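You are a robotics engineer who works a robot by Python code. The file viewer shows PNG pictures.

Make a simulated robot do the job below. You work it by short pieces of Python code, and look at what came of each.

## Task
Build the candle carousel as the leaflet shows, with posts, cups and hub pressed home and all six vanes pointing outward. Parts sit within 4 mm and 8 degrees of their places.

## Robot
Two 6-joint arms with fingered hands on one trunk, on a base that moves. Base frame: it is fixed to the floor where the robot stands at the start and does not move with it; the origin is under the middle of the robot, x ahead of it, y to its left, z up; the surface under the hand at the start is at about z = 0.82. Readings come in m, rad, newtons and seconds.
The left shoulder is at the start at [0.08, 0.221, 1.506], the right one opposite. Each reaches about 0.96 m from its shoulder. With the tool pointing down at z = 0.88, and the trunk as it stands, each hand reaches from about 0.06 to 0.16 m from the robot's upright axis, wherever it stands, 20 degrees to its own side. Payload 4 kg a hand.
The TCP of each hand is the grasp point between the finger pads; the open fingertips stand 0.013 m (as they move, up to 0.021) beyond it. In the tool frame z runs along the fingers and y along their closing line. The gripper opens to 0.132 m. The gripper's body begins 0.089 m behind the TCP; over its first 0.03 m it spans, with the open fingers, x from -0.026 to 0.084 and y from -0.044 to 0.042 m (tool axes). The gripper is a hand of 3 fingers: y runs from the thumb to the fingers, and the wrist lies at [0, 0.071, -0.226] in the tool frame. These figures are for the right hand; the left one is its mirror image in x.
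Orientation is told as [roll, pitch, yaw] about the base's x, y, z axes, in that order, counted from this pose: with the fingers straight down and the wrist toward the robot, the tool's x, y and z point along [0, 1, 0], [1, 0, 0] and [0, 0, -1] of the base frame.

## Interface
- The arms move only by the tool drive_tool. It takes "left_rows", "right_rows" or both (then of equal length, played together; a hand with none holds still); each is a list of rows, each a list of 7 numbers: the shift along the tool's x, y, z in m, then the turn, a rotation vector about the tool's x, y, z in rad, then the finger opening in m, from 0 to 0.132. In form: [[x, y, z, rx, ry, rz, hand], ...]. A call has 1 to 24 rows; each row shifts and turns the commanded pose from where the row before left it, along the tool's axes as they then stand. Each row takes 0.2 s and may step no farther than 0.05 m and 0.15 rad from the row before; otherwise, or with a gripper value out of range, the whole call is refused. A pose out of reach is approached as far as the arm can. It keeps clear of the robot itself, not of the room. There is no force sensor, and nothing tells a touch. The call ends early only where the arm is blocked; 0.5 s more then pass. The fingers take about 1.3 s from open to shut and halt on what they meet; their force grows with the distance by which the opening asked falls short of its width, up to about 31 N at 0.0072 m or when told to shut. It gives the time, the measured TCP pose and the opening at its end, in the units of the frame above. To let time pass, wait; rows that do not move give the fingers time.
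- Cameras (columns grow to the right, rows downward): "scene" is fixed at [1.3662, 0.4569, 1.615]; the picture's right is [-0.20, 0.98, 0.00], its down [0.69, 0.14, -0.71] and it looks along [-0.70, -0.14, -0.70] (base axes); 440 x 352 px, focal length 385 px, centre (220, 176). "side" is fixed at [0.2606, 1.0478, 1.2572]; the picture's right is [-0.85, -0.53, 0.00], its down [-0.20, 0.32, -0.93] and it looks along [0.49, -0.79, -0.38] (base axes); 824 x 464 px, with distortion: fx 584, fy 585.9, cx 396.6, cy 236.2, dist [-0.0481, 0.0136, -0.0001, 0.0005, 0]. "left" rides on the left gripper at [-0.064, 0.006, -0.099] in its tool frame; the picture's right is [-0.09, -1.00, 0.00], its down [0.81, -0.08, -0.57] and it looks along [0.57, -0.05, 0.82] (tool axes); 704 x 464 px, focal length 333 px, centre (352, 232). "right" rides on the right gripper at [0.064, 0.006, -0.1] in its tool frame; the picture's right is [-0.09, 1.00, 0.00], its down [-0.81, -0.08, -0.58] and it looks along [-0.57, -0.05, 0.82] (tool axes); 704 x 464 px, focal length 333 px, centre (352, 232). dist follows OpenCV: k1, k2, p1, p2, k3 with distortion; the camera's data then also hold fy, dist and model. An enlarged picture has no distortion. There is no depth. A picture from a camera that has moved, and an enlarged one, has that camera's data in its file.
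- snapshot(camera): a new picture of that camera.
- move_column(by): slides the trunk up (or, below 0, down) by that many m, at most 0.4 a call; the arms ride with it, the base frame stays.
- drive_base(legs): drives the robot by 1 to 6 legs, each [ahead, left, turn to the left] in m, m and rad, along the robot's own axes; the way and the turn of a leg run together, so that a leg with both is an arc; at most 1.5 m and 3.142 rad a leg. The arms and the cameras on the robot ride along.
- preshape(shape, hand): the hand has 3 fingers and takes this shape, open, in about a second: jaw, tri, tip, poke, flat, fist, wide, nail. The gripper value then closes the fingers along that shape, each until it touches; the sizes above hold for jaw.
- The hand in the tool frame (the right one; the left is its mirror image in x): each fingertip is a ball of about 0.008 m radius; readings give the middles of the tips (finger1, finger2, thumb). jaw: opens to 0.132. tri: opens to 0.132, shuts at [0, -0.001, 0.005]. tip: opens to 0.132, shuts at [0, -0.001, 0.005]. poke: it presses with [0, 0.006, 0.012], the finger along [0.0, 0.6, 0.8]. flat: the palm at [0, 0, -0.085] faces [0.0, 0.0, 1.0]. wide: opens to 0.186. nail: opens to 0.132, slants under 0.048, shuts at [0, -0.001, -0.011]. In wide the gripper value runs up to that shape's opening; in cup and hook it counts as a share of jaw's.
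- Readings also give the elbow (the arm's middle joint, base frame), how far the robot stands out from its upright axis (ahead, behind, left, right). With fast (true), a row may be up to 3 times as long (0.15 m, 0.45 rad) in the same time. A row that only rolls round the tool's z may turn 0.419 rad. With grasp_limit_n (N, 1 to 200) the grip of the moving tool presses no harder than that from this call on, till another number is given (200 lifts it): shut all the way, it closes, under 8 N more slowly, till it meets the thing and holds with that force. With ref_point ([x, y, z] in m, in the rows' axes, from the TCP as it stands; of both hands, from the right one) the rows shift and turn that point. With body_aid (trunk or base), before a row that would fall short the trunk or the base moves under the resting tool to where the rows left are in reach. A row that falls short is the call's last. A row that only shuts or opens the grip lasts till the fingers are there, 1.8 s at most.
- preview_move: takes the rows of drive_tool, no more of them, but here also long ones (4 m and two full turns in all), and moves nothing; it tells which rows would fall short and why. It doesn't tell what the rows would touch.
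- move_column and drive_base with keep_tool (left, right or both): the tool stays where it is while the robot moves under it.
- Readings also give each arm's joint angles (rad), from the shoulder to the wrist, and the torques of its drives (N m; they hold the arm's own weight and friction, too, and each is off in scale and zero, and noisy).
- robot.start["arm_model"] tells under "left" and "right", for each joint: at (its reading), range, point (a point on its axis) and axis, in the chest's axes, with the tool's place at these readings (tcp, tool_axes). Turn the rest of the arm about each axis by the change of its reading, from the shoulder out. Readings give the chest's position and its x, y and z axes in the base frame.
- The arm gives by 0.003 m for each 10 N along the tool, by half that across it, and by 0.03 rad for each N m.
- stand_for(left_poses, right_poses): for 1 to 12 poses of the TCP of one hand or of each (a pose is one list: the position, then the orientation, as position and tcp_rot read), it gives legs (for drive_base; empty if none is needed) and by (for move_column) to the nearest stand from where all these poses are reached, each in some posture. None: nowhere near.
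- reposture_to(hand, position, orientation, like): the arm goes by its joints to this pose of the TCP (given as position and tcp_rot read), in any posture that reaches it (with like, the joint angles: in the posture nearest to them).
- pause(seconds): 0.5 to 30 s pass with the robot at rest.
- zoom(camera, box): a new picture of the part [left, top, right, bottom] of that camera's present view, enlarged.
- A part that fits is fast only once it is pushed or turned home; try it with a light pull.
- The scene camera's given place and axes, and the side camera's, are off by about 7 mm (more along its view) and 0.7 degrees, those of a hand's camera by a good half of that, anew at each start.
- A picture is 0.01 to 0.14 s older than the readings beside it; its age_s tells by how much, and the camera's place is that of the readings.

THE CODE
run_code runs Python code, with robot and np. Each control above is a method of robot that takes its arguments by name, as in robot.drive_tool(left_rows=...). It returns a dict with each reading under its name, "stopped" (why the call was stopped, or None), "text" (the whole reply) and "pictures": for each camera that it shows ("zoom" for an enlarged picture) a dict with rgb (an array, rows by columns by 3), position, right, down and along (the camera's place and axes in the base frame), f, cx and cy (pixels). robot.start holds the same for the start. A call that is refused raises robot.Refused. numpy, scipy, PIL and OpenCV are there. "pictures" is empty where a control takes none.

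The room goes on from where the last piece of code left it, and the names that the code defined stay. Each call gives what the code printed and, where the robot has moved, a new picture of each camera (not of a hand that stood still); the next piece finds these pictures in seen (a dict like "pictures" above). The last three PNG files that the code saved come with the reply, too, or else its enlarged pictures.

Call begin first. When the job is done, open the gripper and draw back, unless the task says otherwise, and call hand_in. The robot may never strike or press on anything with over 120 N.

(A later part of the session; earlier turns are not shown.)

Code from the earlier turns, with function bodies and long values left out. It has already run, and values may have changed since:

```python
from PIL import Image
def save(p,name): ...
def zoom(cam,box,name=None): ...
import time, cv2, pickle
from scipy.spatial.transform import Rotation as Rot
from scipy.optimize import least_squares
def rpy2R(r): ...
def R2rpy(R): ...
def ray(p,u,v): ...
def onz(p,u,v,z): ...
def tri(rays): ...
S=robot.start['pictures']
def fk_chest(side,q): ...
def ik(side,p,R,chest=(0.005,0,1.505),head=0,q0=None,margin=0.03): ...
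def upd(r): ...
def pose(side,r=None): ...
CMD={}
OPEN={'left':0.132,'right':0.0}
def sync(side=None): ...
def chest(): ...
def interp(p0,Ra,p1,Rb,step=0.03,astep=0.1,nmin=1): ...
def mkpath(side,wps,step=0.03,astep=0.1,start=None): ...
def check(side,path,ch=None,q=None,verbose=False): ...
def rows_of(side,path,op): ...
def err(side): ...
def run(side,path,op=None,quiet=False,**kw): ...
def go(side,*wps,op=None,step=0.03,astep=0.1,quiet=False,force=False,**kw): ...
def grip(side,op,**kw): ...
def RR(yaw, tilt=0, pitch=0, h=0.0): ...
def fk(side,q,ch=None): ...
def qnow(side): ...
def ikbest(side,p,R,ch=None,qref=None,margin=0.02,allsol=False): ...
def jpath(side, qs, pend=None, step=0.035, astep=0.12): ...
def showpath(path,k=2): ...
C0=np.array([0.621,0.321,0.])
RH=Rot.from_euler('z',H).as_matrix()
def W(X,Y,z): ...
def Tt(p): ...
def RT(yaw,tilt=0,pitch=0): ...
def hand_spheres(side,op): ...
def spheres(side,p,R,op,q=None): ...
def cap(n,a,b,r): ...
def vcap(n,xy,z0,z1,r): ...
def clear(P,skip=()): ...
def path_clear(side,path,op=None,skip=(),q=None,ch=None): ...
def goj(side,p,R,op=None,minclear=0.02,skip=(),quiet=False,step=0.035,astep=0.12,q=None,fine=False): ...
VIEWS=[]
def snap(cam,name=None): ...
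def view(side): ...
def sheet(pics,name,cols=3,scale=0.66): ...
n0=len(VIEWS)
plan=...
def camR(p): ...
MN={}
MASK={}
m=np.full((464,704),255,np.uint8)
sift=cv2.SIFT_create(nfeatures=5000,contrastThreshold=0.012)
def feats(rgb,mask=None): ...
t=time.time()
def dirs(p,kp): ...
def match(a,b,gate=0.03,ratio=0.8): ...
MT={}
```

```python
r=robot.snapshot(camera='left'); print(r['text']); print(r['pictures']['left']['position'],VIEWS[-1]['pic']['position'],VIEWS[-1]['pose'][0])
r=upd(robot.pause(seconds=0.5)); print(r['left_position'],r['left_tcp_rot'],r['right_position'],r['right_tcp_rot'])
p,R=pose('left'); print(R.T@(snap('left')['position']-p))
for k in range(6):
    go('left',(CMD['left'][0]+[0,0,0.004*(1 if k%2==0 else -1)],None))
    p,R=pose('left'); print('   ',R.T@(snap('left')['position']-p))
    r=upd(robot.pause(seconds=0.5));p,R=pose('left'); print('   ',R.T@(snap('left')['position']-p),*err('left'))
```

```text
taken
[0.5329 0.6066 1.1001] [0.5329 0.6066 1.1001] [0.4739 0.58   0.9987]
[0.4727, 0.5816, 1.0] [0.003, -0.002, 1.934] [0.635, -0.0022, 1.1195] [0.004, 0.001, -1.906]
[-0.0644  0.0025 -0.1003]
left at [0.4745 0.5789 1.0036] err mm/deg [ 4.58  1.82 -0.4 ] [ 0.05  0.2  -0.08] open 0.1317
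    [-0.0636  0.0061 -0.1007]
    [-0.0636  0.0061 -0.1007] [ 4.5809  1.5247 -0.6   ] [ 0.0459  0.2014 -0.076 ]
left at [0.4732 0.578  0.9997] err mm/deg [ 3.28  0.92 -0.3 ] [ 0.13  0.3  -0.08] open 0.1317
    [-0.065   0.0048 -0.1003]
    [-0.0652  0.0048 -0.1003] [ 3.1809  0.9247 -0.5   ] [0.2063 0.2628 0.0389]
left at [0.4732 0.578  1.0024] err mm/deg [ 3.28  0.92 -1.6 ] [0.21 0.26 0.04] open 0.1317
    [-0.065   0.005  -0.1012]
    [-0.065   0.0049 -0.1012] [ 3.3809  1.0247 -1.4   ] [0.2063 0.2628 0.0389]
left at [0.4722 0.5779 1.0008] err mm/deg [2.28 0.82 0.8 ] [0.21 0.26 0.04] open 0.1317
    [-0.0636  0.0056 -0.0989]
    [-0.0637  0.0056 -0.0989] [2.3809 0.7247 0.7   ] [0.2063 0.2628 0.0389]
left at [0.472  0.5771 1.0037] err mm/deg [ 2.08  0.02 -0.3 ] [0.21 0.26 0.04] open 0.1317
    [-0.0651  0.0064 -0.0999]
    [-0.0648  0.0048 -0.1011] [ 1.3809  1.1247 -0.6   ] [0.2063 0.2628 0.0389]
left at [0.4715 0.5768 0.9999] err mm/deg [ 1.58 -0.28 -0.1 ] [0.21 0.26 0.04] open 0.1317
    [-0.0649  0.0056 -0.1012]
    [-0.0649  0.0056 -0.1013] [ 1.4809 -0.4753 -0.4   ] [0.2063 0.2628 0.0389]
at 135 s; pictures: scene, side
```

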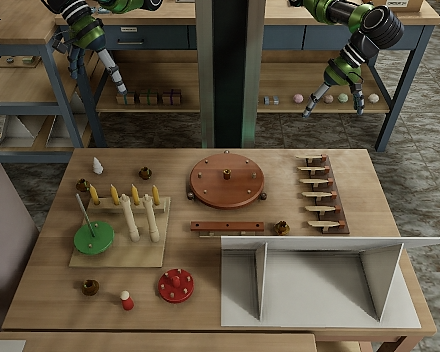

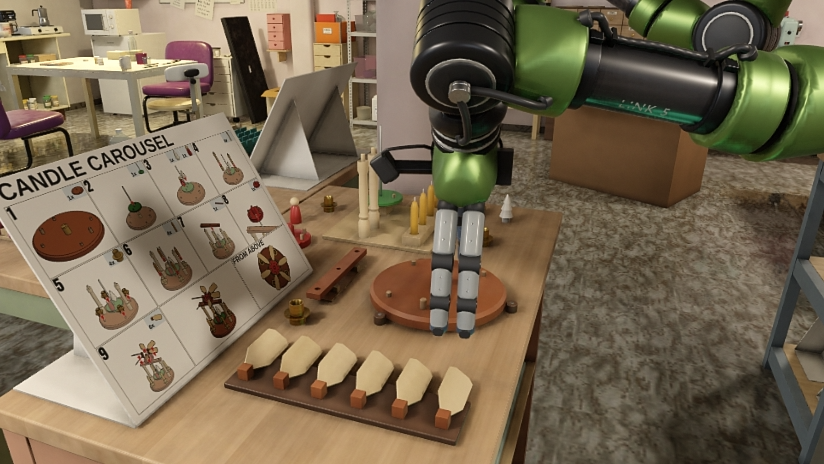

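```python
import scipy.sparse as sp, scipy.sparse.linalg as spl
def build_tracks(VW,MT):
    par={}
    def find(x):
        while par.setdefault(x,x)!=x: par[x]=par[par[x]]; x=par[x]
        return x
    for (a,b),(i,j) in MT.items():
        for x,y in zip(i,j): par[find((a,int(x)))]=find((b,int(y)))
    T={}
    for k in list(par): T.setdefault(find(k),[]).append(k)
    return [t for t in T.values() if len({a for a,_ in t})==len(t) and len(t)>=2]
def skew(v):
    M=np.zeros(v.shape[:-1]+(3,3)); M[...,0,1]=-v[...,2];M[...,0,2]=v[...,1];M[...,1,0]=v[...,2];M[...,1,2]=-v[...,0];M[...,2,0]=-v[...,1];M[...,2,1]=v[...,0]; return M
class BA:
    # cams: list of [pos,R]; obs: cam idx, point idx, normalized xy, weight (px per unit)
    def __init__(s,cams,pts,oc,op,xy,w,prior,extra):
        s.cp=np.array([c[0] for c in cams]);s.cR=np.array([c[1] for c in cams]);s.X=pts.copy();s.oc,s.op,s.xy,s.w=oc,op,xy,w;s.prior=prior;s.e=extra.copy();s.use=np.ones(len(oc),bool)
    def res(s):
        Y=np.einsum('nji,nj->ni',s.cR[s.oc],s.X[s.op]-s.cp[s.oc]); return (Y[:,:2]/Y[:,2:]-s.xy)*s.w[:,None],Y
    def step(s,c=1.0,lam=1e-6):
        r,Y=s.res(); n=len(r); nc=len(s.cp); ne=len(s.e); npt=len(s.X)
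        a=np.linalg.norm(r,axis=1); wt=s.use*(Y[:,2]>0.03)/np.sqrt(1+(a/c)**2)/0.4
        P=np.zeros((n,2,3));P[:,0,0]=P[:,1,1]=1/Y[:,2];P[:,:,2]=-Y[:,:2]/Y[:,2:]**2;P*=(s.w*wt)[:,None,None]
        JX=P@s.cR[s.oc].transpose(0,2,1); JR=P@skew(Y)
        J=np.concatenate([-JX,JR,JX],2)
        cols=np.concatenate([s.oc[:,None]*6+np.arange(6),6*nc+ne+s.op[:,None]*3+np.arange(3)],1)
        A=sp.csr_matrix((J.ravel(),(np.repeat(np.arange(2*n),9),np.repeat(cols[:,None,:],2,1).ravel())),shape=(2*n,6*nc+ne+3*npt))
        b=(r*wt[:,None]).ravel()
        def pr(d): return s.prior(s.cp+d[:6*nc].reshape(-1,6)[:,:3],s.cR@Rot.from_rotvec(d[:6*nc].reshape(-1,6)[:,3:]).as_matrix(),s.e+d[6*nc:])
        m=6*nc+ne; r0=pr(np.zeros(m)); Jp=np.array([(pr(np.eye(m)[k]*1e-6)-r0)/1e-6 for k in range(m)]).T
        A=sp.vstack([A,sp.hstack([sp.csr_matrix(Jp),sp.csr_matrix((len(r0),3*npt))])]).tocsr(); b=np.r_[b,r0]
        Hh=(A.T@A).tocsr(); g=A.T@b
        Hcc=Hh[:m,:m].toarray();Hcp=Hh[:m,m:];Hpp=sp.bsr_matrix(Hh[m:,m:]+sp.eye(3*npt)*25.0,blocksize=(3,3))
        Hpi=sp.bsr_matrix((np.linalg.inv(Hpp.data),Hpp.indices,Hpp.indptr),shape=Hpp.shape).tocsr()
        K=Hcp@Hpi; Sx=Hcc-(K@Hcp.T).toarray()
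        dc=-np.linalg.solve(Sx+lam*np.eye(m),g[:m]-K@g[m:]); dp=-Hpi@(g[m:]+Hcp.T@dc)
        s.cov=np.linalg.inv(Sx)
        s.cp+=dc[:6*nc].reshape(-1,6)[:,:3]; s.cR=s.cR@Rot.from_rotvec(dc[:6*nc].reshape(-1,6)[:,3:]).as_matrix(); s.e+=dc[6*nc:]; s.X+=dp.reshape(-1,3)
        return np.median(a[s.use]),np.abs(dc).max(),(r0**2).mean()
MN={'left':(np.array([-0.064,0.006,-0.0995]),MN['left'][1]),'right':(np.array([0.064,0.006,-0.0995]),MN['right'][1])}
def mounts(e): return {s:(MN[s][0]+e[6*k:6*k+3],MN[s][1]@Rot.from_rotvec(e[6*k+3:6*k+6]).as_matrix()) for k,s in enumerate(('left','right'))}
def setup(VW,MT,cams=None):
    TR=build_tracks(VW,MT); oc=[];op=[];xy=[];w=[];pts=[];ref=[]
    cams=cams or [(v['pic']['position'].copy(),camR(v['pic'])) for v in VW]
    for t in TR:
        rs=[];xs=[]
        for a,i in t:
            p=VW[a]['pic']; x=(VW[a]['kp'][i]-[p['cx'],p['cy']])/p['f']; d=cams[a][1]@np.r_[x,1]; rs.append((cams[a][0],d/np.linalg.norm(d))); xs.append(x)
        D=np.array([r[1] for r in rs])
        if (D@D.T).min()>np.cos(np.radians(4)): continue
        X,_=tri(rs)
        if min((X-o)@d for o,d in rs)<0.08 or np.linalg.norm(X-C0)>3.5: continue
        if X[2]>0.2 and Tt(X)[0]<-0.3 and Tt(X)[0]>-0.95: continue  # the robot itself
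        for (a,i),x in zip(t,xs): oc.append(a);op.append(len(pts));xy.append(x);w.append(min(VW[a]['pic']['f'],700));ref.append((a,i))
        pts.append(X)
    return cams,np.array(pts),np.array(oc),np.array(op),np.array(xy),np.array(w),ref
def prior(cp,cR,e):
    M=mounts(e); out=[e/np.tile([.004]*3+[.007]*3,2)]
    for s in ('left','right'):
        ii=[k for k,v in enumerate(VIEWS) if v['side']==s]
        Rt=cR[ii]@M[s][1].T; pt=cp[ii]-Rt@M[s][0]
        out.append(((pt-np.array([VIEWS[k]['pose'][0] for k in ii]))/0.001).ravel())
        out.append((Rot.from_matrix(Rt@np.array([VIEWS[k]['pose'][1].T for k in ii])).as_rotvec()/0.002).ravel())
    return np.concatenate(out)
cams,pts,oc,op_,xy,w,ref=setup(VIEWS,MT); print(len(pts),len(oc))
ba=BA(cams,pts,oc,op_,xy,w,prior,np.zeros(12))
for c in (8,4,2,1,1,0.6,0.6): print(ba.step(c))
a=np.linalg.norm(ba.res()[0],axis=1); ba.use=a<1.5; print(ba.use.mean())
for c in (0.5,0.5,0.5): print(ba.step(c))
print('mount',ba.e*1000, np.sqrt(np.diag(ba.cov))[-12:]*1000)
M=mounts(ba.e)
for k,v in enumerate(VIEWS):
    Rt=ba.cR[k]@M[v['side']][1].T; pt=ba.cp[k]-Rt@M[v['side']][0]
    print(k,v['side'][0],(ba.use&(oc==k)).sum(),'vs read',((pt-v['pose'][0])*1000).round(1),(Rot.from_matrix(Rt@v['pose'][1].T).as_rotvec()*1000).round(1),'vs cmd',((pt-v['cmd'][0])*1000).round(1),(Rot.from_matrix(Rt@v['cmd'][1].T).as_rotvec()*1000).round(1))
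```

```text
2768 9352
(np.float64(1.892239230601977), np.float64(0.015884854798101283), np.float64(0.6149005249175975))
(np.float64(0.26692721050246426), np.float64(0.006928751084192871), np.float64(1.46689045637835))
(np.float64(0.2183251019081055), np.float64(0.003366719519959737), np.float64(1.0077955100809217))
(np.float64(0.20242479223747112), np.float64(0.0035833868512904305), np.float64(0.6627485853895662))
(np.float64(0.18638331364899224), np.float64(0.0013237312514523156), np.float64(0.4216443038276602))
(np.float64(0.18247204934487338), np.float64(0.0008317382553377905), np.float64(0.3779598289374275))
(np.float64(0.17003126123306894), np.float64(0.0002387646580777452), np.float64(0.3424167073344878))
0.9223695466210436
(np.float64(0.15073625189303638), np.float64(0.0009581389426431818), np.float64(0.3317530954925513))
(np.float64(0.142956757313799), np.float64(0.00027543518005868745), np.float64(0.3155968746184899))
(np.float64(0.14156197653650854), np.float64(0.00010799725952158963), np.float64(0.3121467666229518))
mount [ 6.1216 -1.6428  2.9291 -6.9013  4.9739 -5.8616  0.8183 -2.8577 -1.317   6.4943  4.8044 -5.4211] [0.3463 0.3473 1.1137 0.7031 0.8879 0.9938 0.3062 0.3109 1.1103 0.5985 0.8195 0.9551]
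0 r 301 vs read [ 0.1 -0.2 -0. ] [ 1.7 -0.5 -0.8] vs cmd [ 0.4 -0.  -0. ] [2.6 1.6 0.8]
1 r 250 vs read [0.8 0.7 0.6] [-0.4 -0.1 -0.6] vs cmd [ 1.9 -1.  -1. ] [-1.   1.2  0.4]
2 r 311 vs read [-0.2 -0.2 -1. ] [-0.1 -0.4 -0.1] vs cmd [ 2.7 -0.9  0.2] [-5.6 -2.4  1. ]
3 r 207 vs read [-0.9  0.8  0.2] [ 0.1 -1.  -0.5] vs cmd [ 3.4 -0.7 -0.7] [-5.2 -4.1 -0.8]
4 r 198 vs read [ 0.2  0.4 -0.6] [-0.6  1.7 -0.5] vs cmd [ 1.4 -1.3 -0.4] [-1.3 -3.4 -3.5]
5 r 120 vs read [-1.3 -0.1  0.3] [ 0.6 -0.8  0.4] vs cmd [ 1.6 -1.2 -1.8] [-0.8 -2.3  1.8]
6 r 251 vs read [ 0.2 -0.7  0.5] [ 0.8 -0.1  1. ] vs cmd [ 2.5 -2.8 -0.8] [-2.9  1.2  2.2]
7 r 190 vs read [ 0.1 -0.4  0.5] [-1.5 -0.4  1.4] vs cmd [ 1.8 -0.3 -0.1] [ 0.1 -1.9 -0.9]
8 r 278 vs read [ 0.  -0.9 -0.1] [-0.9  2.5  0.5] vs cmd [ 3.1 -0.8 -1.9] [-0.   3.  -0.3]
9 r 652 vs read [-0.2  0.4  0.8] [-0.8 -1.   1.2] vs cmd [ 1.3 -0.1 -2.4] [-0.8  3.  -1.5]
10 r 520 vs read [-0.2  0.1 -0.9] [-0.4 -2.4 -0.5] vs cmd [0.8 1.4 0.7] [ 0.3 -0.3 -2.7]
11 r 522 vs read [-0.6 -0.6  0.1] [ 0.9 -1.1 -1.2] vs cmd [ 1.  -0.5 -1.1] [ 0.4 -2.  -5.3]
12 r 318 vs read [-0.1  0.4  0.3] [ 1.2  1.7 -1.6] vs cmd [ 2.3 -0.1 -1.3] [-1.9  1.7 -2.8]
13 r 511 vs read [-0.1 -0.5 -0.3] [0.5 1.8 0. ] vs cmd [ 1.1 -1.1 -2.9] [-1.6  1.1 -4.1]
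14 r 482 vs read [-0.5  0.5 -0.2] [-1.6  0.3  1.4] vs cmd [ 3.1  1.4 -1.8] [-1.3 -1.9 -0.2]
15 l 199 vs read [-0.7 -0.7 -0.1] [0.2 1.5 0.9] vs cmd [6.2 2.4 1.8] [ 1.   6.4 -1.2]
16 l 221 vs read [0.4 0.6 0.6] [ 0.3 -0.1 -0.2] vs cmd [ 3.7 -3.1  0.5] [-1.8  2.9 -2.8]
17 l 126 vs read [0.6 0.3 0.7] [ 0.2 -1.1  1.8] vs cmd [ 2.5 -0.2 -1.5] [ 6.   1.3 -2.2]
18 l 154 vs read [ 1.  -0.4  0.9] [ 0.4 -1.2  0.9] vs cmd [ 3.7 -1.  -0.1] [ 0.5  4.1 -1.6]
19 l 112 vs read [-0.1 -0.8 -0.3] [ 0.9  0.9 -0.4] vs cmd [ 0.8  0.7 -0.3] [ 1.3  6.6 -0.6]
20 l 264 vs read [ 0.2  0.1 -0.5] [ 0.1 -0.5 -0.5] vs cmd [ 2.2  0.6 -1.4] [ 3.9 -2.1  0.4]
21 l 587 vs read [-0.4  0.6 -0.6] [-1.   0.2 -0.6] vs cmd [ 2.5  0.9 -0.4] [0.6 1.9 0.1]
22 l 578 vs read [ 0.8  0.3 -1.2] [-0.4  0.  -2.6] vs cmd [2.4 2.5 0.7] [2.2 2.6 0.6]
23 l 346 vs read [ 1.2 -0.6 -0.6] [-0.3  1.3 -1.1] vs cmd [3.2 0.1 0.1] [-2.6  3.2 -1. ]
24 l 364 vs read [-0.4  0.7  0.2] [0.3 0.3 0.6] vs cmd [ 1.   2.3 -0.8] [1.4 0.1 1.8]
25 l 564 vs read [0.3 0.  0.7] [ 1.5 -0.2  1.1] vs cmd [ 4.3  3.  -0.6] [ 0.4  2.6 -1.2]
at 135 s; pictures: none, as the robot has not moved
```

```python
goj('left',W(-0.12,0.25,1.15),RT(120))
Z={}
Z['sd_base']=zoom('side',[360,245,520,335],'z1.png')
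Z['sc_base']=zoom('scene',[175,145,280,240],'z2.png')
for k in Z: print({a:b for a,b in Z[k].items() if a!='rgb'})
```

```text
left at [0.459  0.5435 1.1478] err mm/deg [ 3.06 -0.34 -2.2 ] [-0.01 -0.08 -0.02] open 0.1317
{'position': array([0.2606, 1.0478, 1.2572]), 'right': array([-0.8511, -0.525 ,  0.    ]), 'down': array([-0.198 ,  0.3209, -0.9262]), 'along': array([ 0.4863, -0.7882, -0.3771]), 'f': 2981.0, 'cx': 189.6, 'cy': -44.7, 'age_s': 0.028}
{'position': array([1.3662, 0.4569, 1.615 ]), 'right': array([-0.204,  0.979,  0.   ]), 'down': array([ 0.6886,  0.1435, -0.7108]), 'along': array([-0.6958, -0.145 , -0.7034]), 'f': 1427.4, 'cx': 192.2, 'cy': 114.9, 'age_s': 0.046}
at 136 s; pictures: scene, left, side, z1.png, z2.png
```

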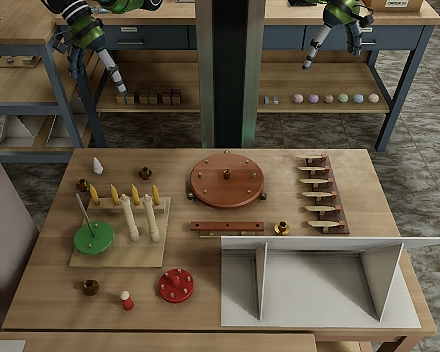

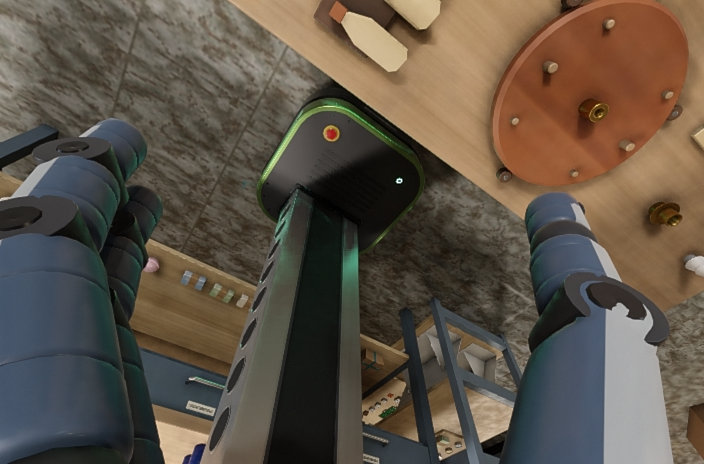

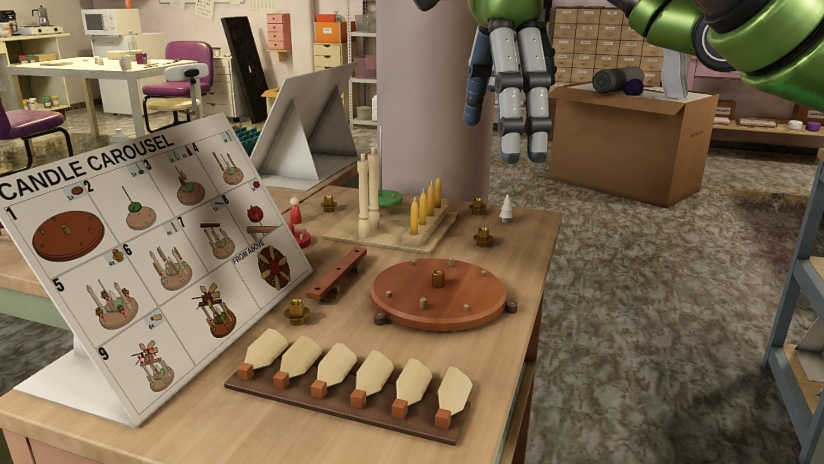

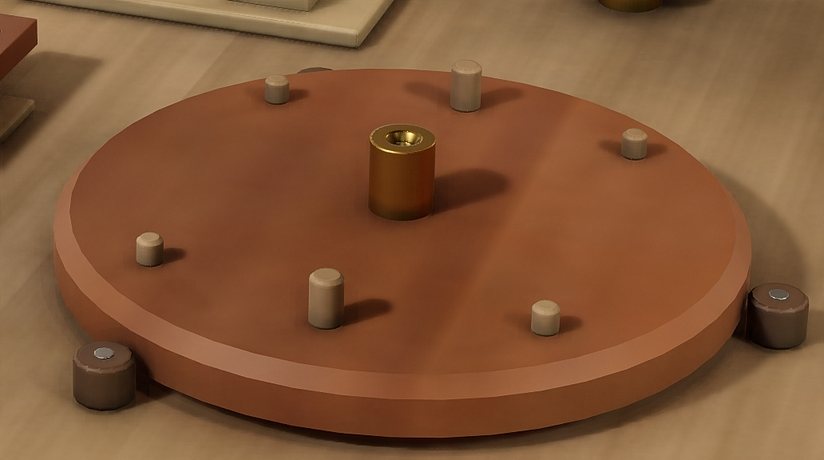

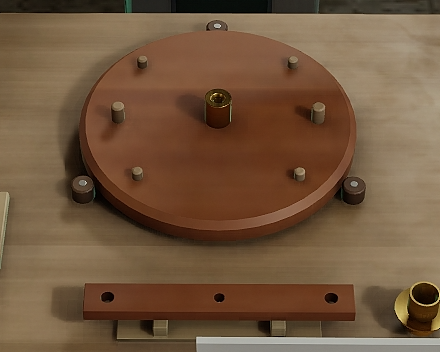

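```python
for k,v in enumerate(VIEWS):
    v['cam']=dict(v['pic']); v['cam'].update(position=ba.cp[k].copy(),right=ba.cR[k][:,0].copy(),down=ba.cR[k][:,1].copy(),along=ba.cR[k][:,2].copy())
MOUNT=mounts(ba.e)
cnt=np.bincount(op_[ba.use],minlength=len(ba.X)); XT=(ba.X-C0)@RH
sel=(cnt>=3)&(XT[:,0]>-0.16)&(XT[:,0]<0.45)&(abs(XT[:,1])<0.48)&(XT[:,2]>0.78)&(XT[:,2]<0.87)
print(sel.sum(),np.histogram(XT[sel,2],bins=np.arange(0.80,0.87,0.002)))
def proj(p,X):
    X=np.atleast_2d(X); Y=(X-p['position'])@camR(p); x=Y[:,:2]/Y[:,2:]
    if p.get('dist') is not None:
        k1,k2,p1,p2,k3=p['dist']; r2=(x**2).sum(1); a,b=x[:,0],x[:,1]; g=1+k1*r2+k2*r2**2+k3*r2**3
        x=np.c_[a*g+2*p1*a*b+p2*(r2+2*a*a),b*g+p1*(r2+2*b*b)+2*p2*a*b]
    return x*[p['f'],p.get('fy',p['f'])]+[p['cx'],p['cy']]
def ortho(p,X0,Y0,half,z,res=0.0005):
    n=int(2*half/res); g=(np.arange(n)+0.5)*res-half
    XX,YY=np.meshgrid(X0-g,Y0-g,indexing='ij')   # up = +X, left = +Y
    P=np.c_[XX.ravel(),YY.ravel(),np.full(n*n,z)]@RH.T+C0
    uv=(proj(p,P)-0.5).astype(np.float32).reshape(n,n,2)
    return cv2.remap(p['rgb'],uv[...,0],uv[...,1],cv2.INTER_CUBIC)
sheet([ortho(VIEWS[k]['cam'],0.03,0,0.16,0.85,0.0007) for k in (2,5,6,9,11,19)],'s.png',scale=1)
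```

```text
306 (array([ 0,  0,  0,  0,  0,  0,  2,  6, 13, 33, 26, 13, 16, 13,  9, 16, 12, 11, 17, 15, 15, 20, 17, 14,  8,  3,  3,  1,  1,  2,  6,  3,  4,  4]), array([0.8  , 0.802, 0.804, 0.806, 0.808, 0.81 , 0.812, 0.814, 0.816, 0.818, 0.82 , 0.822, 0.824, 0.826, 0.828, 0.83 , 0.832, 0.834, 0.836, 0.838,
       0.84 , 0.842, 0.844, 0.846, 0.848, 0.85 , 0.852, 0.854, 0.856, 0.858, 0.86 , 0.862, 0.864, 0.866, 0.868]))
at 136 s; pictures: s.png
```

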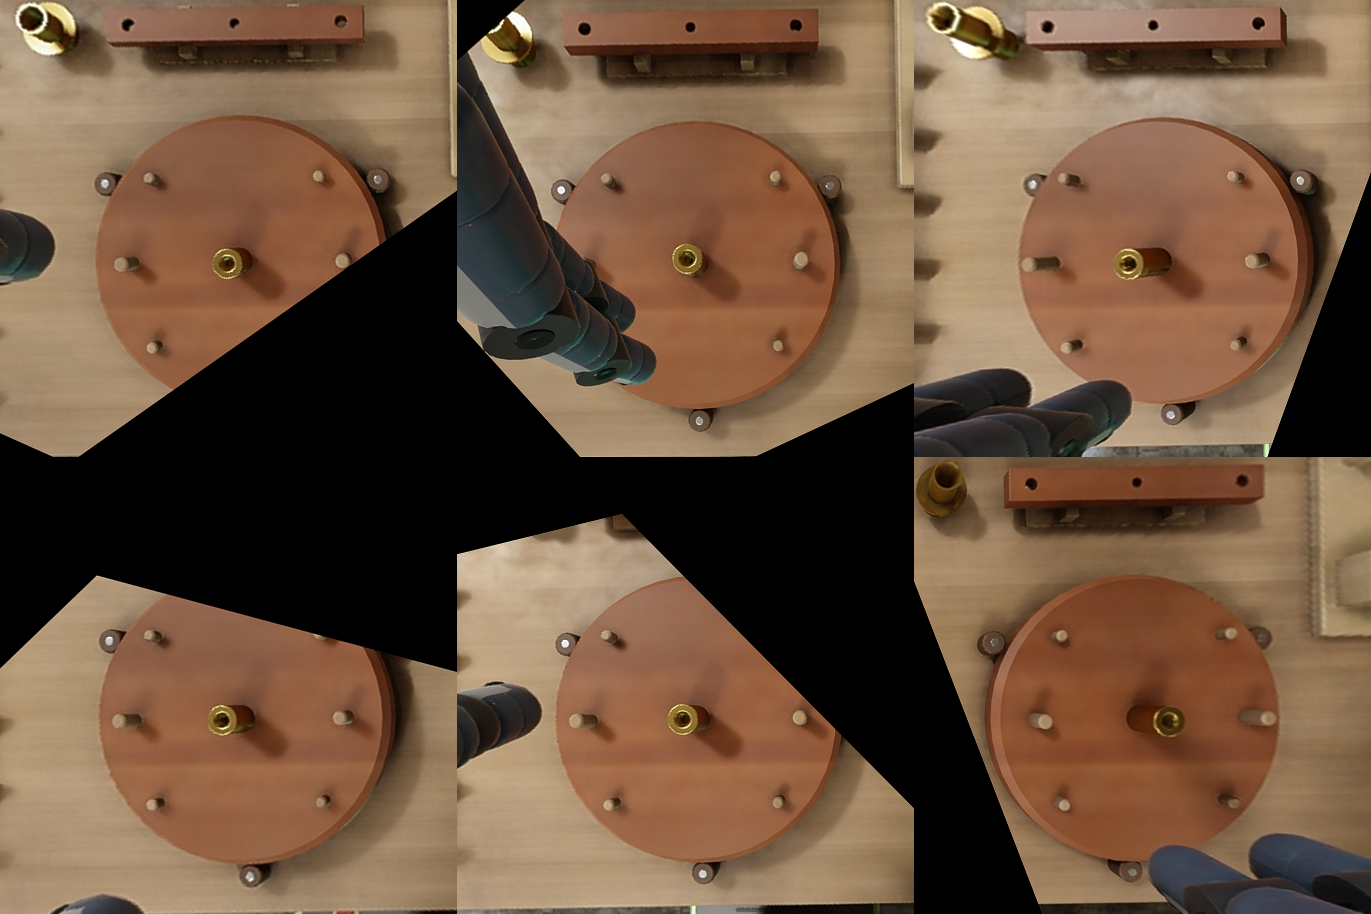

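```python
from scipy.ndimage import map_coordinates, gaussian_filter, gaussian_filter1d
def fimg(p,sig=0.7):
    key='_f%.1f'%sig
    if key not in p: p[key]=np.stack([gaussian_filter(np.sqrt(p['rgb'][...,c].astype(np.float32)/255+0.02),sig) for c in range(3)])
    return p[key]
def edge_search(p,uv,nr,rng,sig=0.7):
    I=fimg(p,sig); s=np.arange(-rng-1,rng+1.01,0.25)
    Q=uv[:,None,:]+s[None,:,None]*nr[:,None,:]-0.5
    tg=np.c_[-nr[:,1],nr[:,0]][:,None,:]
    pr=sum(np.stack([map_coordinates(I[c],[(Q+k*tg)[...,1],(Q+k*tg)[...,0]],order=1,mode='nearest') for c in range(3)]) for k in (-1,0,1))/3
    g=np.linalg.norm(gaussian_filter1d(pr,2,axis=2,order=1),axis=0)*4
    gw=g*np.exp(-0.5*(s/(rng*0.9))**2); gw[:,:4]=0; gw[:,-4:]=0
    loc=np.zeros_like(g,bool); loc[:,1:-1]=(g[:,1:-1]>=g[:,:-2])&(g[:,1:-1]>=g[:,2:])
    k=np.clip((gw*loc).argmax(1),1,len(s)-2); i=np.arange(len(k))
    den=g[i,k-1]-2*g[i,k]+g[i,k+1]; off=s[k]+0.25*np.clip(np.where(den<0,0.5*(g[i,k-1]-g[i,k+1])/np.minimum(den,-1e-9),0),-1,1)
    st=g[i,k]*loc[i,k]; h,w=p['rgb'].shape[:2]
    ok=(uv[:,0]>2)&(uv[:,0]<w-2)&(uv[:,1]>2)&(uv[:,1]<h-2)
    if p.get('mask') is not None: ok&=p['mask'][np.clip(uv[:,1].astype(int),0,h-1),np.clip(uv[:,0].astype(int),0,w-1)]>0
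    return off,st*ok
def efit(model,x0,pics,rngs=(0.003,0.002,0.001,0.0006),sig0=None,minst=0.008,verbose=False):
    x=np.array(x0,float); x00=x.copy(); sig0=np.full(len(x),0.02) if sig0 is None else np.array(sig0,float)
    for rg in rngs:
        D=[]
        for p in pics:
            P,T=model(x,p)
            if len(P)==0: continue
            dep=(P-p['position'])@p['along']
            if dep.min()<0.02: continue
            uv=proj(p,P); t=proj(p,P+1e-4*T)-uv; t/=np.linalg.norm(t,axis=1,keepdims=True)+1e-12; nr=np.c_[-t[:,1],t[:,0]]
            sc_=p['f']/dep.mean()
            off,st=edge_search(p,uv,nr,max(1.5,rg*sc_)); ok=st>minst
            if ok.sum()>=3: D.append((p,uv+off[:,None]*nr,nr,np.sqrt(np.minimum(st/0.04,1))*ok,max(0.4,0.00012*sc_),P,x.copy()))
        def f(y,parts=False):
            out=[((proj(p,model(y,p,xf)[0])-e)*nr).sum(1)*w/s for p,e,nr,w,s,_,xf in D]
            return out if parts else np.r_[np.concatenate(out),(y-x00)/sig0]
        s=least_squares(f,x,loss='cauchy',x_scale=1e-3,max_nfev=30); x=s.x
    try: sd_=np.sqrt(np.diag(np.linalg.inv(s.jac.T@s.jac)))
    except Exception: sd_=x*np.nan
    rr=np.concatenate([np.abs(o[d[3]>0]) for o,d in zip(f(x,True),D)])
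    return x,dict(n=len(rr),views=len(D),inl=round(float((rr<1.5).mean()),2),sd=(sd_*1000).round(2))
def frame(ax):
    ax=np.array(ax,float);ax/=np.linalg.norm(ax); a=np.cross([0,1,0],ax) if abs(ax[1])<0.9 else np.cross(ax,[1,0,0]); a/=np.linalg.norm(a); return a,np.cross(ax,a),ax
def circ(c,r,n=32,ax=(0,0,1),cam=None,part='all',span=80):
    a,b,z=frame(ax)
    if part=='all': th=np.linspace(0,2*np.pi,n,endpoint=False)
    else:
        d=cam['position']-c; t0=np.arctan2(d@b,d@a)+(np.pi if part=='far' else 0); th=t0+np.radians(np.linspace(-span,span,n))
    return c+r*(np.cos(th)[:,None]*a+np.sin(th)[:,None]*b), -np.sin(th)[:,None]*a+np.cos(th)[:,None]*b
def sil(c0,c1,r0,r1,cam,n=10):
    z=c1-c0; z=z/np.linalg.norm(z); Ps=[];Ts=[]
    s=np.linspace(0,1,n)[:,None]; C=c0+(c1-c0)*s; r=r0+(r1-r0)*s
    d=cam['position']-C; h=(d@z)[:,None]; d=d-h*z; L=np.linalg.norm(d,axis=1,keepdims=True); d/=L; e=np.cross(z,d)
    k=(r1-r0)/np.linalg.norm(c1-c0); ca=np.clip((r+k*h)/L,-1,1); sa=np.sqrt(1-ca**2)
    for sg in (1,-1):
        u=ca*d+sg*sa*e; Ps.append(C+r*u); Ts.append(z+k*u)
    return np.concatenate(Ps),np.concatenate(Ts)
def cat(*L): return np.concatenate([l[0] for l in L]),np.concatenate([l[1] for l in L])
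def m_circle(x,p,xf=None): return circ(x[:3],x[3],24)
def crop(p,X,half,pts=None,size=230,cols=None):
    X=np.array(X); c=proj(p,X)[0]; hp=half*p['f']/((X-p['position'])@p['along']); k=size/(2*hp)
    A=np.array([[k,0,(0.5-(c[0]-hp))*k-0.5],[0,k,(0.5-(c[1]-hp))*k-0.5]])
    im=cv2.warpAffine(p['rgb'],A,(size,size),flags=cv2.INTER_CUBIC)
    if pts is not None and len(pts):
        for u in (proj(p,pts)-(c-hp))*k-0.5:
            if np.abs(u).max()<1e4: cv2.circle(im,(int(u[0]*16),int(u[1]*16)),12,(0,255,255),-1,cv2.LINE_AA,4)
    return im
def visible(p,X,m=12):
    X=np.array(X)
    if (X-p['position'])@p['along']<0.03: return False
    u=proj(p,X)[0]; h,w=p['rgb'].shape[:2]
    if not(m<u[0]<w-m and m<u[1]<h-m): return False
    return p.get('mask') is None or p['mask'][int(u[1]),int(u[0])]>0
for v in VIEWS: v['cam']['mask']=MASK[v['side']]
HV=[v['cam'] for v in VIEWS]
def near(X,pics=None,dmax=0.42): return sorted([p for p in (pics or HV) if visible(p,X) and np.linalg.norm(p['position']-X)<dmax],key=lambda p:np.linalg.norm(p['position']-X))
def o2w(u,v): return W(0.03+0.16-v*0.0007,0.16-u*0.0007,0.85)
def tri_o(*L):
    rs=[]
    for k,u,v in L:
        o=HV[k]['position'];d=o2w(u,v)-o; rs.append((o,d/np.linalg.norm(d)))
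    return tri(rs)[0]
LM={}
init={'scrL':(tri_o((2,105,184),(5,561-457,190),(6,1032-914,185),(19,993-914,643-457)),0.0025),
'scrR':(tri_o((2,377,180),(5,829-457,187),(6,1300-914,182)),0.0025),
'scrN':(tri_o((5,699-457,421),(6,1171-914,414),(9,250,876-457),(19,1131-914,871-457)),0.0025),
'hL':(tri_o((2,128,25),(5,584-457,28),(6,1047-914,27),(19,1031-914,484-457)),0.004),
'hM':(tri_o((2,235,23),(5,690-457,27),(6,1153-914,25),(19,1137-914,482-457)),0.003),
'hR':(tri_o((2,341,21),(5,796-457,25),(6,1258-914,23),(19,1242-914,481-457)),0.004)}
ims=[]
for n,(X,r_) in init.items():
    pv=near(X); x,info=efit(m_circle,np.r_[X,r_],pv,rngs=(0.0015,0.001,0.0006)); LM[n]=x; print(n,Tt(x[:3]),x[3],info)
    ims+=[crop(p,x[:3],0.012,m_circle(x,p)[0],200) for p in pv[:6]]
sheet(ims,'s.png',cols=6,scale=1)
```

```text
scrL [0.0629 0.0969 0.8339] 0.0028228668036232793 {'n': 240, 'views': 10, 'inl': 0.95, 'sd': array([0.05, 0.06, 0.1 , 0.03])}
scrR [ 0.066  -0.1036  0.8339] 0.002992040010805757 {'n': 234, 'views': 10, 'inl': 0.97, 'sd': array([0.06, 0.06, 0.12, 0.04])}
scrN [-0.1096 -0.0061  0.8335] 0.0028599842542509904 {'n': 263, 'views': 11, 'inl': 0.83, 'sd': array([0.08, 0.05, 0.12, 0.04])}
hL [0.1752 0.0743 0.8435] 0.0040339566709655566 {'n': 236, 'views': 10, 'inl': 0.89, 'sd': array([0.08, 0.05, 0.1 , 0.04])}
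hM [ 0.1765 -0.0017  0.8434] 0.0031151607252273414 {'n': 216, 'views': 9, 'inl': 0.95, 'sd': array([0.09, 0.05, 0.11, 0.03])}
hR [ 0.1777 -0.0776  0.8434] 0.004111368186764653 {'n': 229, 'views': 10, 'inl': 0.91, 'sd': array([0.09, 0.05, 0.11, 0.04])}
at 136 s; pictures: s.png
```

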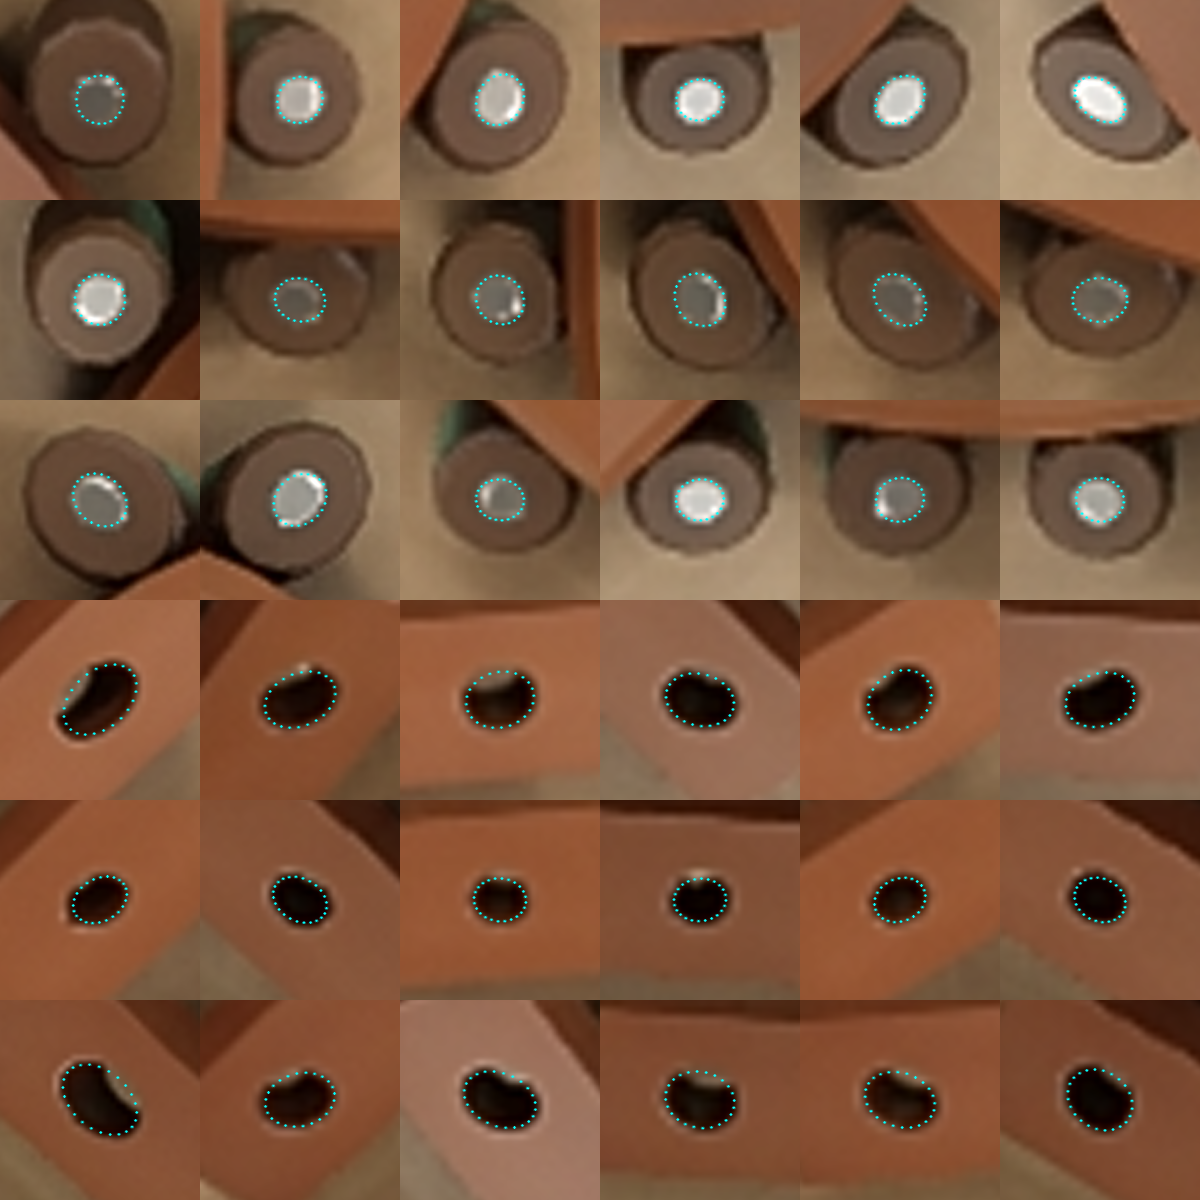

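```python
Z['sd_a']=zoom('side',[340,110,480,250],'z1.png')
Z['sd_b']=zoom('side',[275,185,415,330],'z2.png')
Z['sd_c']=zoom('side',[410,170,550,255],'z3.png')
```

```text
at 136 s; pictures: z1.png, z2.png, z3.png
```

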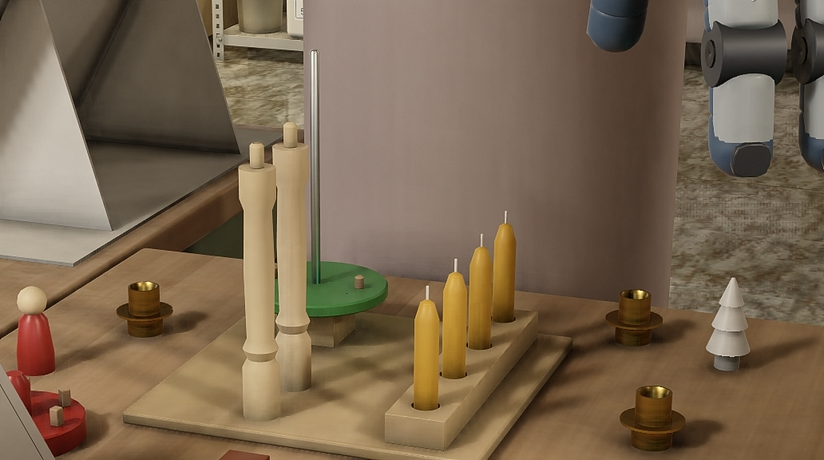

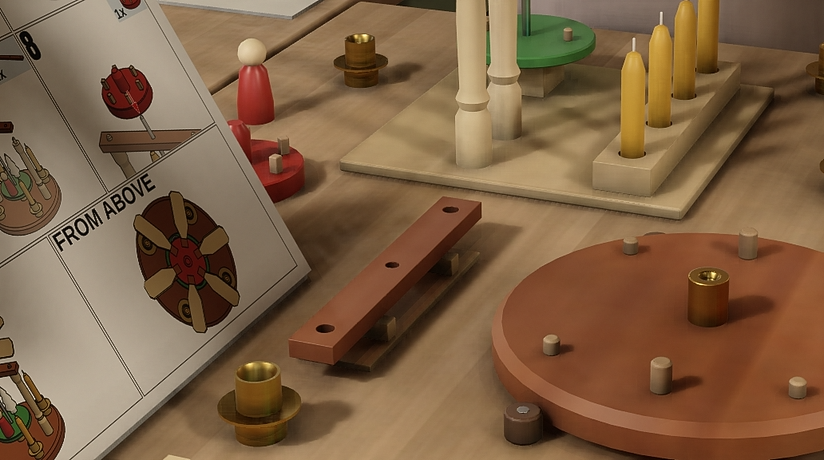

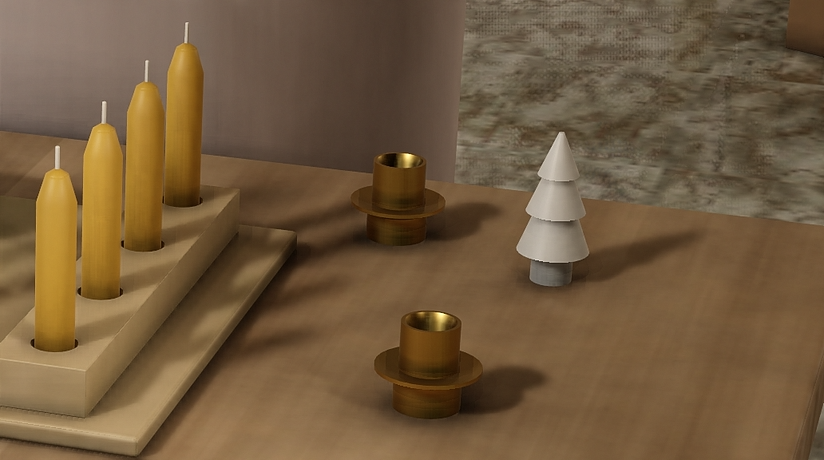

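```python
Z['sd_v']=zoom('side',[220,320,480,450],'z1.png')
Z['sc_a']=zoom('scene',[62,145,172,245])
Z['sc_b']=zoom('scene',[75,245,200,320])
Z['sc_c']=zoom('scene',[265,140,375,240])
sheet([Z['sc_a'],Z['sc_b'],Z['sc_c']],'s.png',cols=2,scale=2)
```

```text
at 136 s; pictures: z1.png, s.png
```

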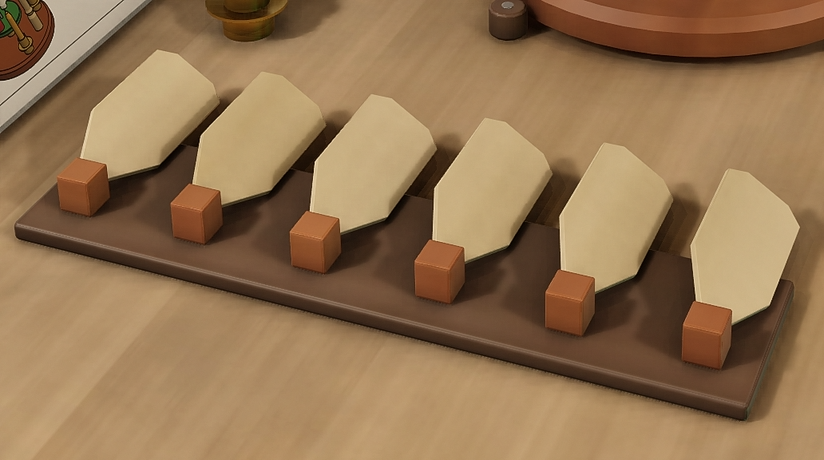

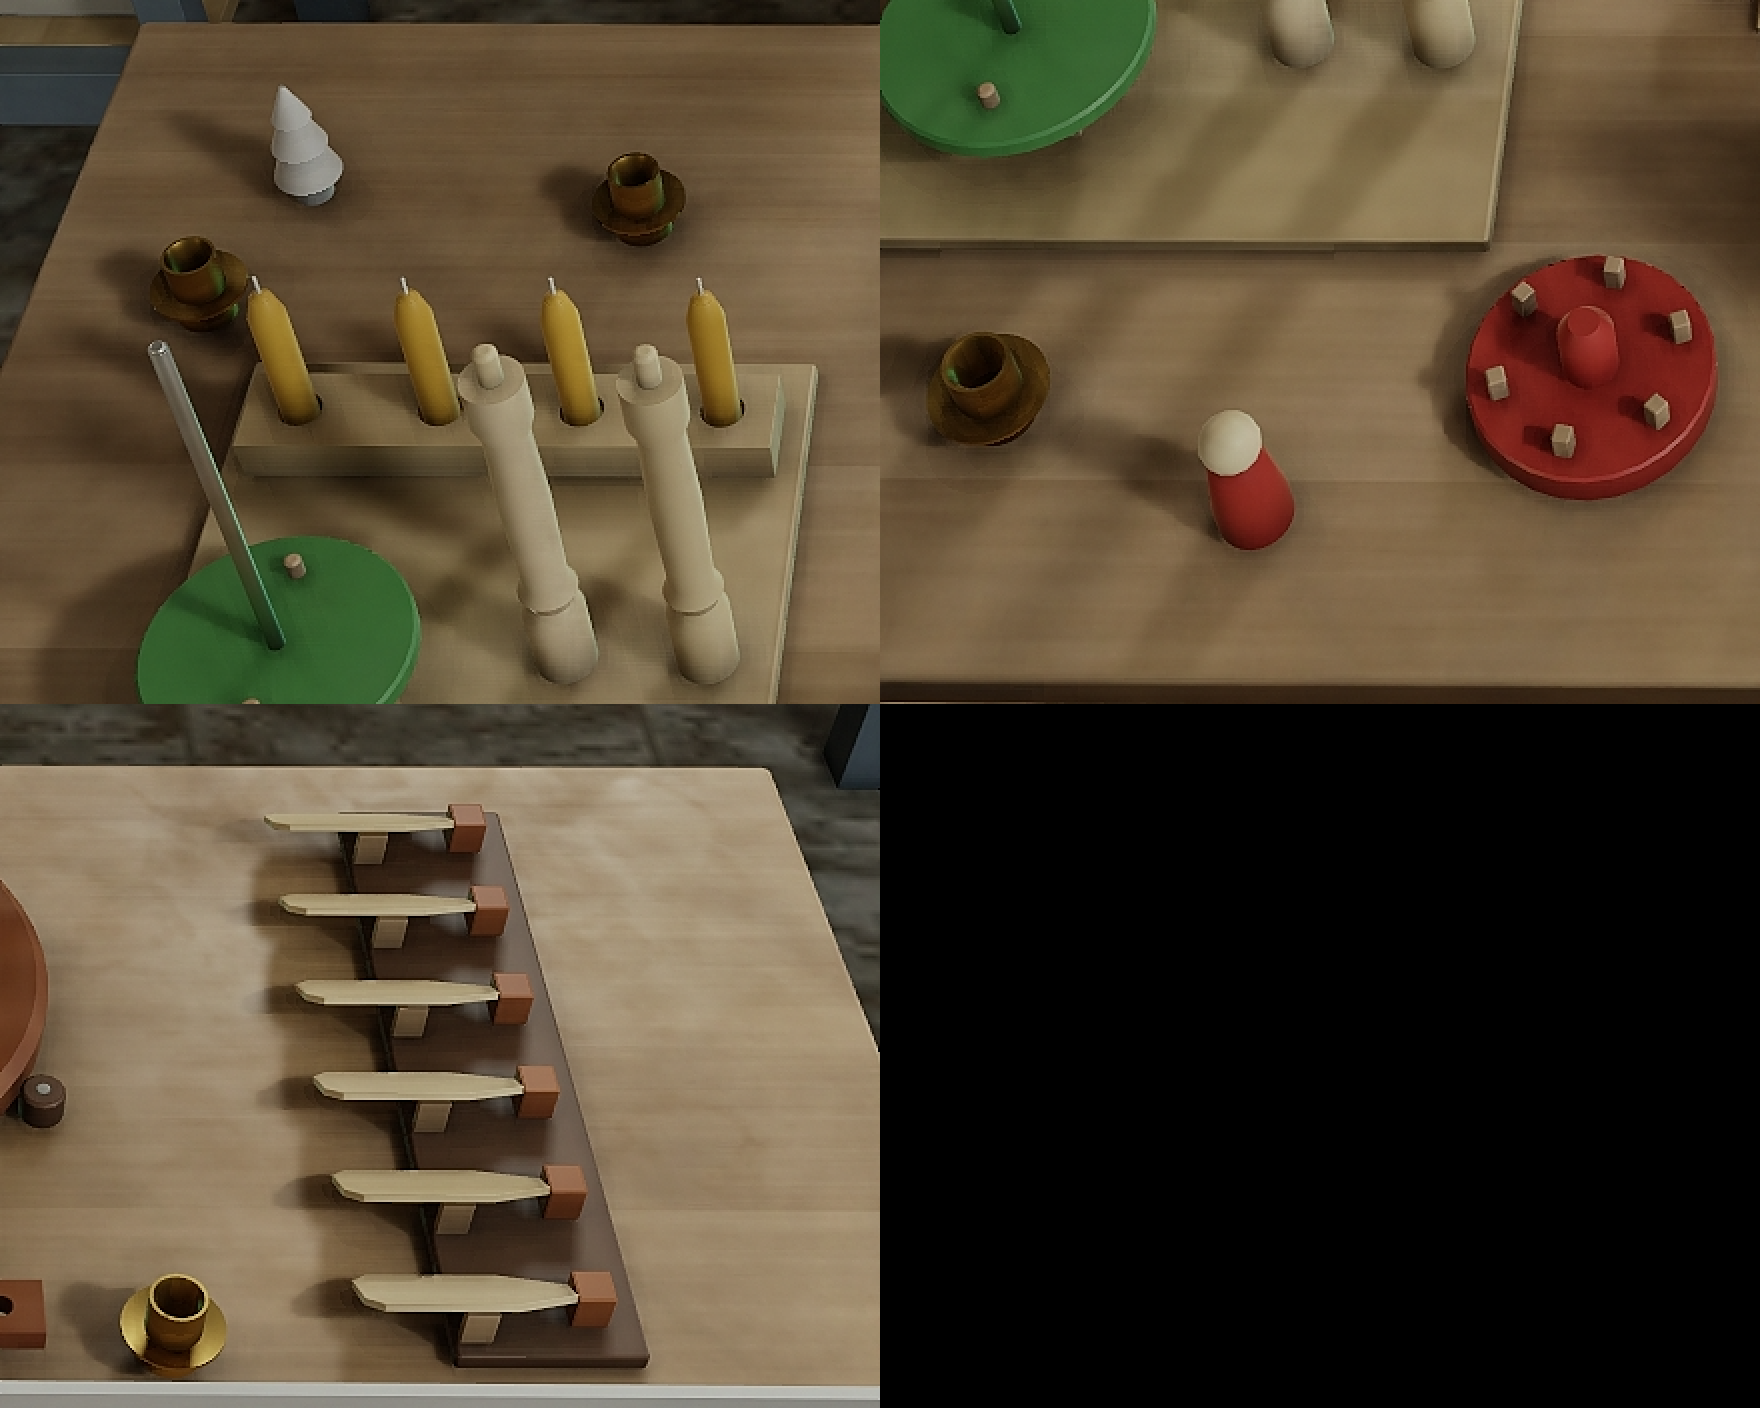

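```python
OB=[]
def ob(n,k,u,v): OB.append((n,Z[k],'side' if k.startswith('sd') else 'scene',u,v))
for n,u,v in [('sptop',315,51),('post1',257,145),('post2',290.5,124),('w1',427.5,286),('w2',455.5,259),('w3',481.5,234.5),('w4',505.5,210.5),('tree',733,277),('head',32,300.5),('dpegN',359,277),('cupD',144,286),('cupC',634.5,294.5),('cupB',654,391.5)]: ob(n,'sd_a',u,v)
for n,u,v in [('sptop',157,348),('post2',484,351),('post1',645,352),('w1',699,278),('w2',550,278),('w3',403,278),('w4',253,277),('tree',282,87),('dpegN',293,560),('cupC',189,256),('cupB',634,170)]: ob(n,'sc_a',u/2,v/2)
for n,u,v in [('head',1229,441),('cupD',974,361)]: ob(n,'sc_b',(u-880)/2,v/2)
for n,u,v in [('cupA',177,1298),('scrL',44,1089),('v0',466,813),('v1',489,896),('v2',514,983),('v3',537,1077),('v4',565,1177),('v5',594,1284)]: ob(n,'sc_c',u/2,(v-704)/2)
for n,u,v in [('v5',83,170),('v4',196,195.5),('v3',315.5,223),('v2',439.5,251.5),('v1',570,283),('v0',707,315)]: ob(n,'sd_v',u,v)
for n,u,v in [('hR',451,209.5),('hM',392,265),('hL',325,328),('scrL',523,409.5),('cupA',258.5,372)]: ob(n,'sd_b',u,v)
for n,u,v in [('scrL',104,353),('scrN',778,294)]: ob(n,'sd_base',u,v)
for n,u,v in [('scrN',217,26),('scrR',82,183),('scrL',355,183),('hR',108,297),('hM',219,297.5),('hL',332,298)]: ob(n,'sc_base',u,v)
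FIX={'side':np.zeros(6),'scene':np.zeros(6)}
def fixcam(p,cam,e=None):
    e=FIX[cam] if e is None else e; q=dict(p); R=camR(S[cam])@Rot.from_rotvec(e[3:]).as_matrix()
    q.update(position=S[cam]['position']+e[:3],right=R[:,0],down=R[:,1],along=R[:,2]); return q
def solvefix(known):
    names=sorted({o[0] for o in OB}-set(known))
    X0=[tri([ray(fixcam(p,c),u,v) for n,p,c,u,v in OB if n==m])[0] for m in names]
    def f(x):
        e={'side':x[:6],'scene':x[6:12]}; P=dict(zip(names,x[12:].reshape(-1,3))); P.update({k:v[:3] for k,v in known.items()})
        return np.r_[np.concatenate([proj(fixcam(p,c,e[c]),P[n])[0]-[u,v] for n,p,c,u,v in OB])/0.7,x[:12]/np.tile([.007]*3+[.012]*3,2)]
    s=least_squares(f,np.r_[FIX['side'],FIX['scene'],np.ravel(X0)],loss='soft_l1',x_scale=1e-3)
    FIX['side'],FIX['scene']=s.x[:6],s.x[6:12]
    print(FIX,'rms',np.sqrt((s.fun[:-12]**2).mean())*0.7, np.sqrt(np.diag(np.linalg.inv(s.jac.T@s.jac)))[:12]*1000)
    return dict(zip(names,s.x[12:].reshape(-1,3)))
PT=solvefix(LM)
for k,v in PT.items(): print(k,Tt(v))
ims=[]
for n in ('sptop','post1','w1','tree','head','cupA','v3'):
    pv=near(PT[n],dmax=0.5)[:6]; ims+=[crop(p,PT[n],0.015,PT[n][None],200) for p in pv]+[np.zeros((200,200,3),np.uint8)]*(6-len(pv))
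sheet(ims,'s.png',cols=6,scale=1)
```

```text
{'side': array([-0.0028, -0.0032,  0.0027, -0.0041,  0.0023, -0.0009]), 'scene': array([ 0.0082,  0.0032,  0.0073, -0.0156, -0.006 , -0.0023])} rms 0.23879422893578428 [1.7109 1.2758 1.7336 1.9603 2.0291 1.121  2.039  2.7778 2.2297 2.2427 2.7676 2.0104]
cupA [0.1765 0.1359 0.8509]
cupB [-0.0121 -0.2397  0.8515]
cupC [ 0.039  -0.4071  0.851 ]
cupD [ 0.3487 -0.3064  0.8513]
dpegN [ 0.2009 -0.3214  0.8704]
head [ 0.3813 -0.2172  0.8658]
post1 [ 0.2085 -0.1813  0.9903]
post2 [ 0.2093 -0.2314  0.9907]
sptop [ 0.2305 -0.3216  1.0142]
tree [-0.029  -0.3808  0.8792]
v0 [-0.0876  0.2836  0.8434]
v1 [-0.0376  0.2845  0.8435]
v2 [0.0123 0.2855 0.8441]
v3 [0.0623 0.2857 0.8435]
v4 [0.1123 0.2868 0.8437]
v5 [0.1619 0.2877 0.8434]
w1 [ 0.1087 -0.1877  0.9173]
w2 [ 0.1097 -0.2409  0.9172]
w3 [ 0.1105 -0.2934  0.9169]
w4 [ 0.1115 -0.3469  0.9174]
at 136 s; pictures: s.png
```

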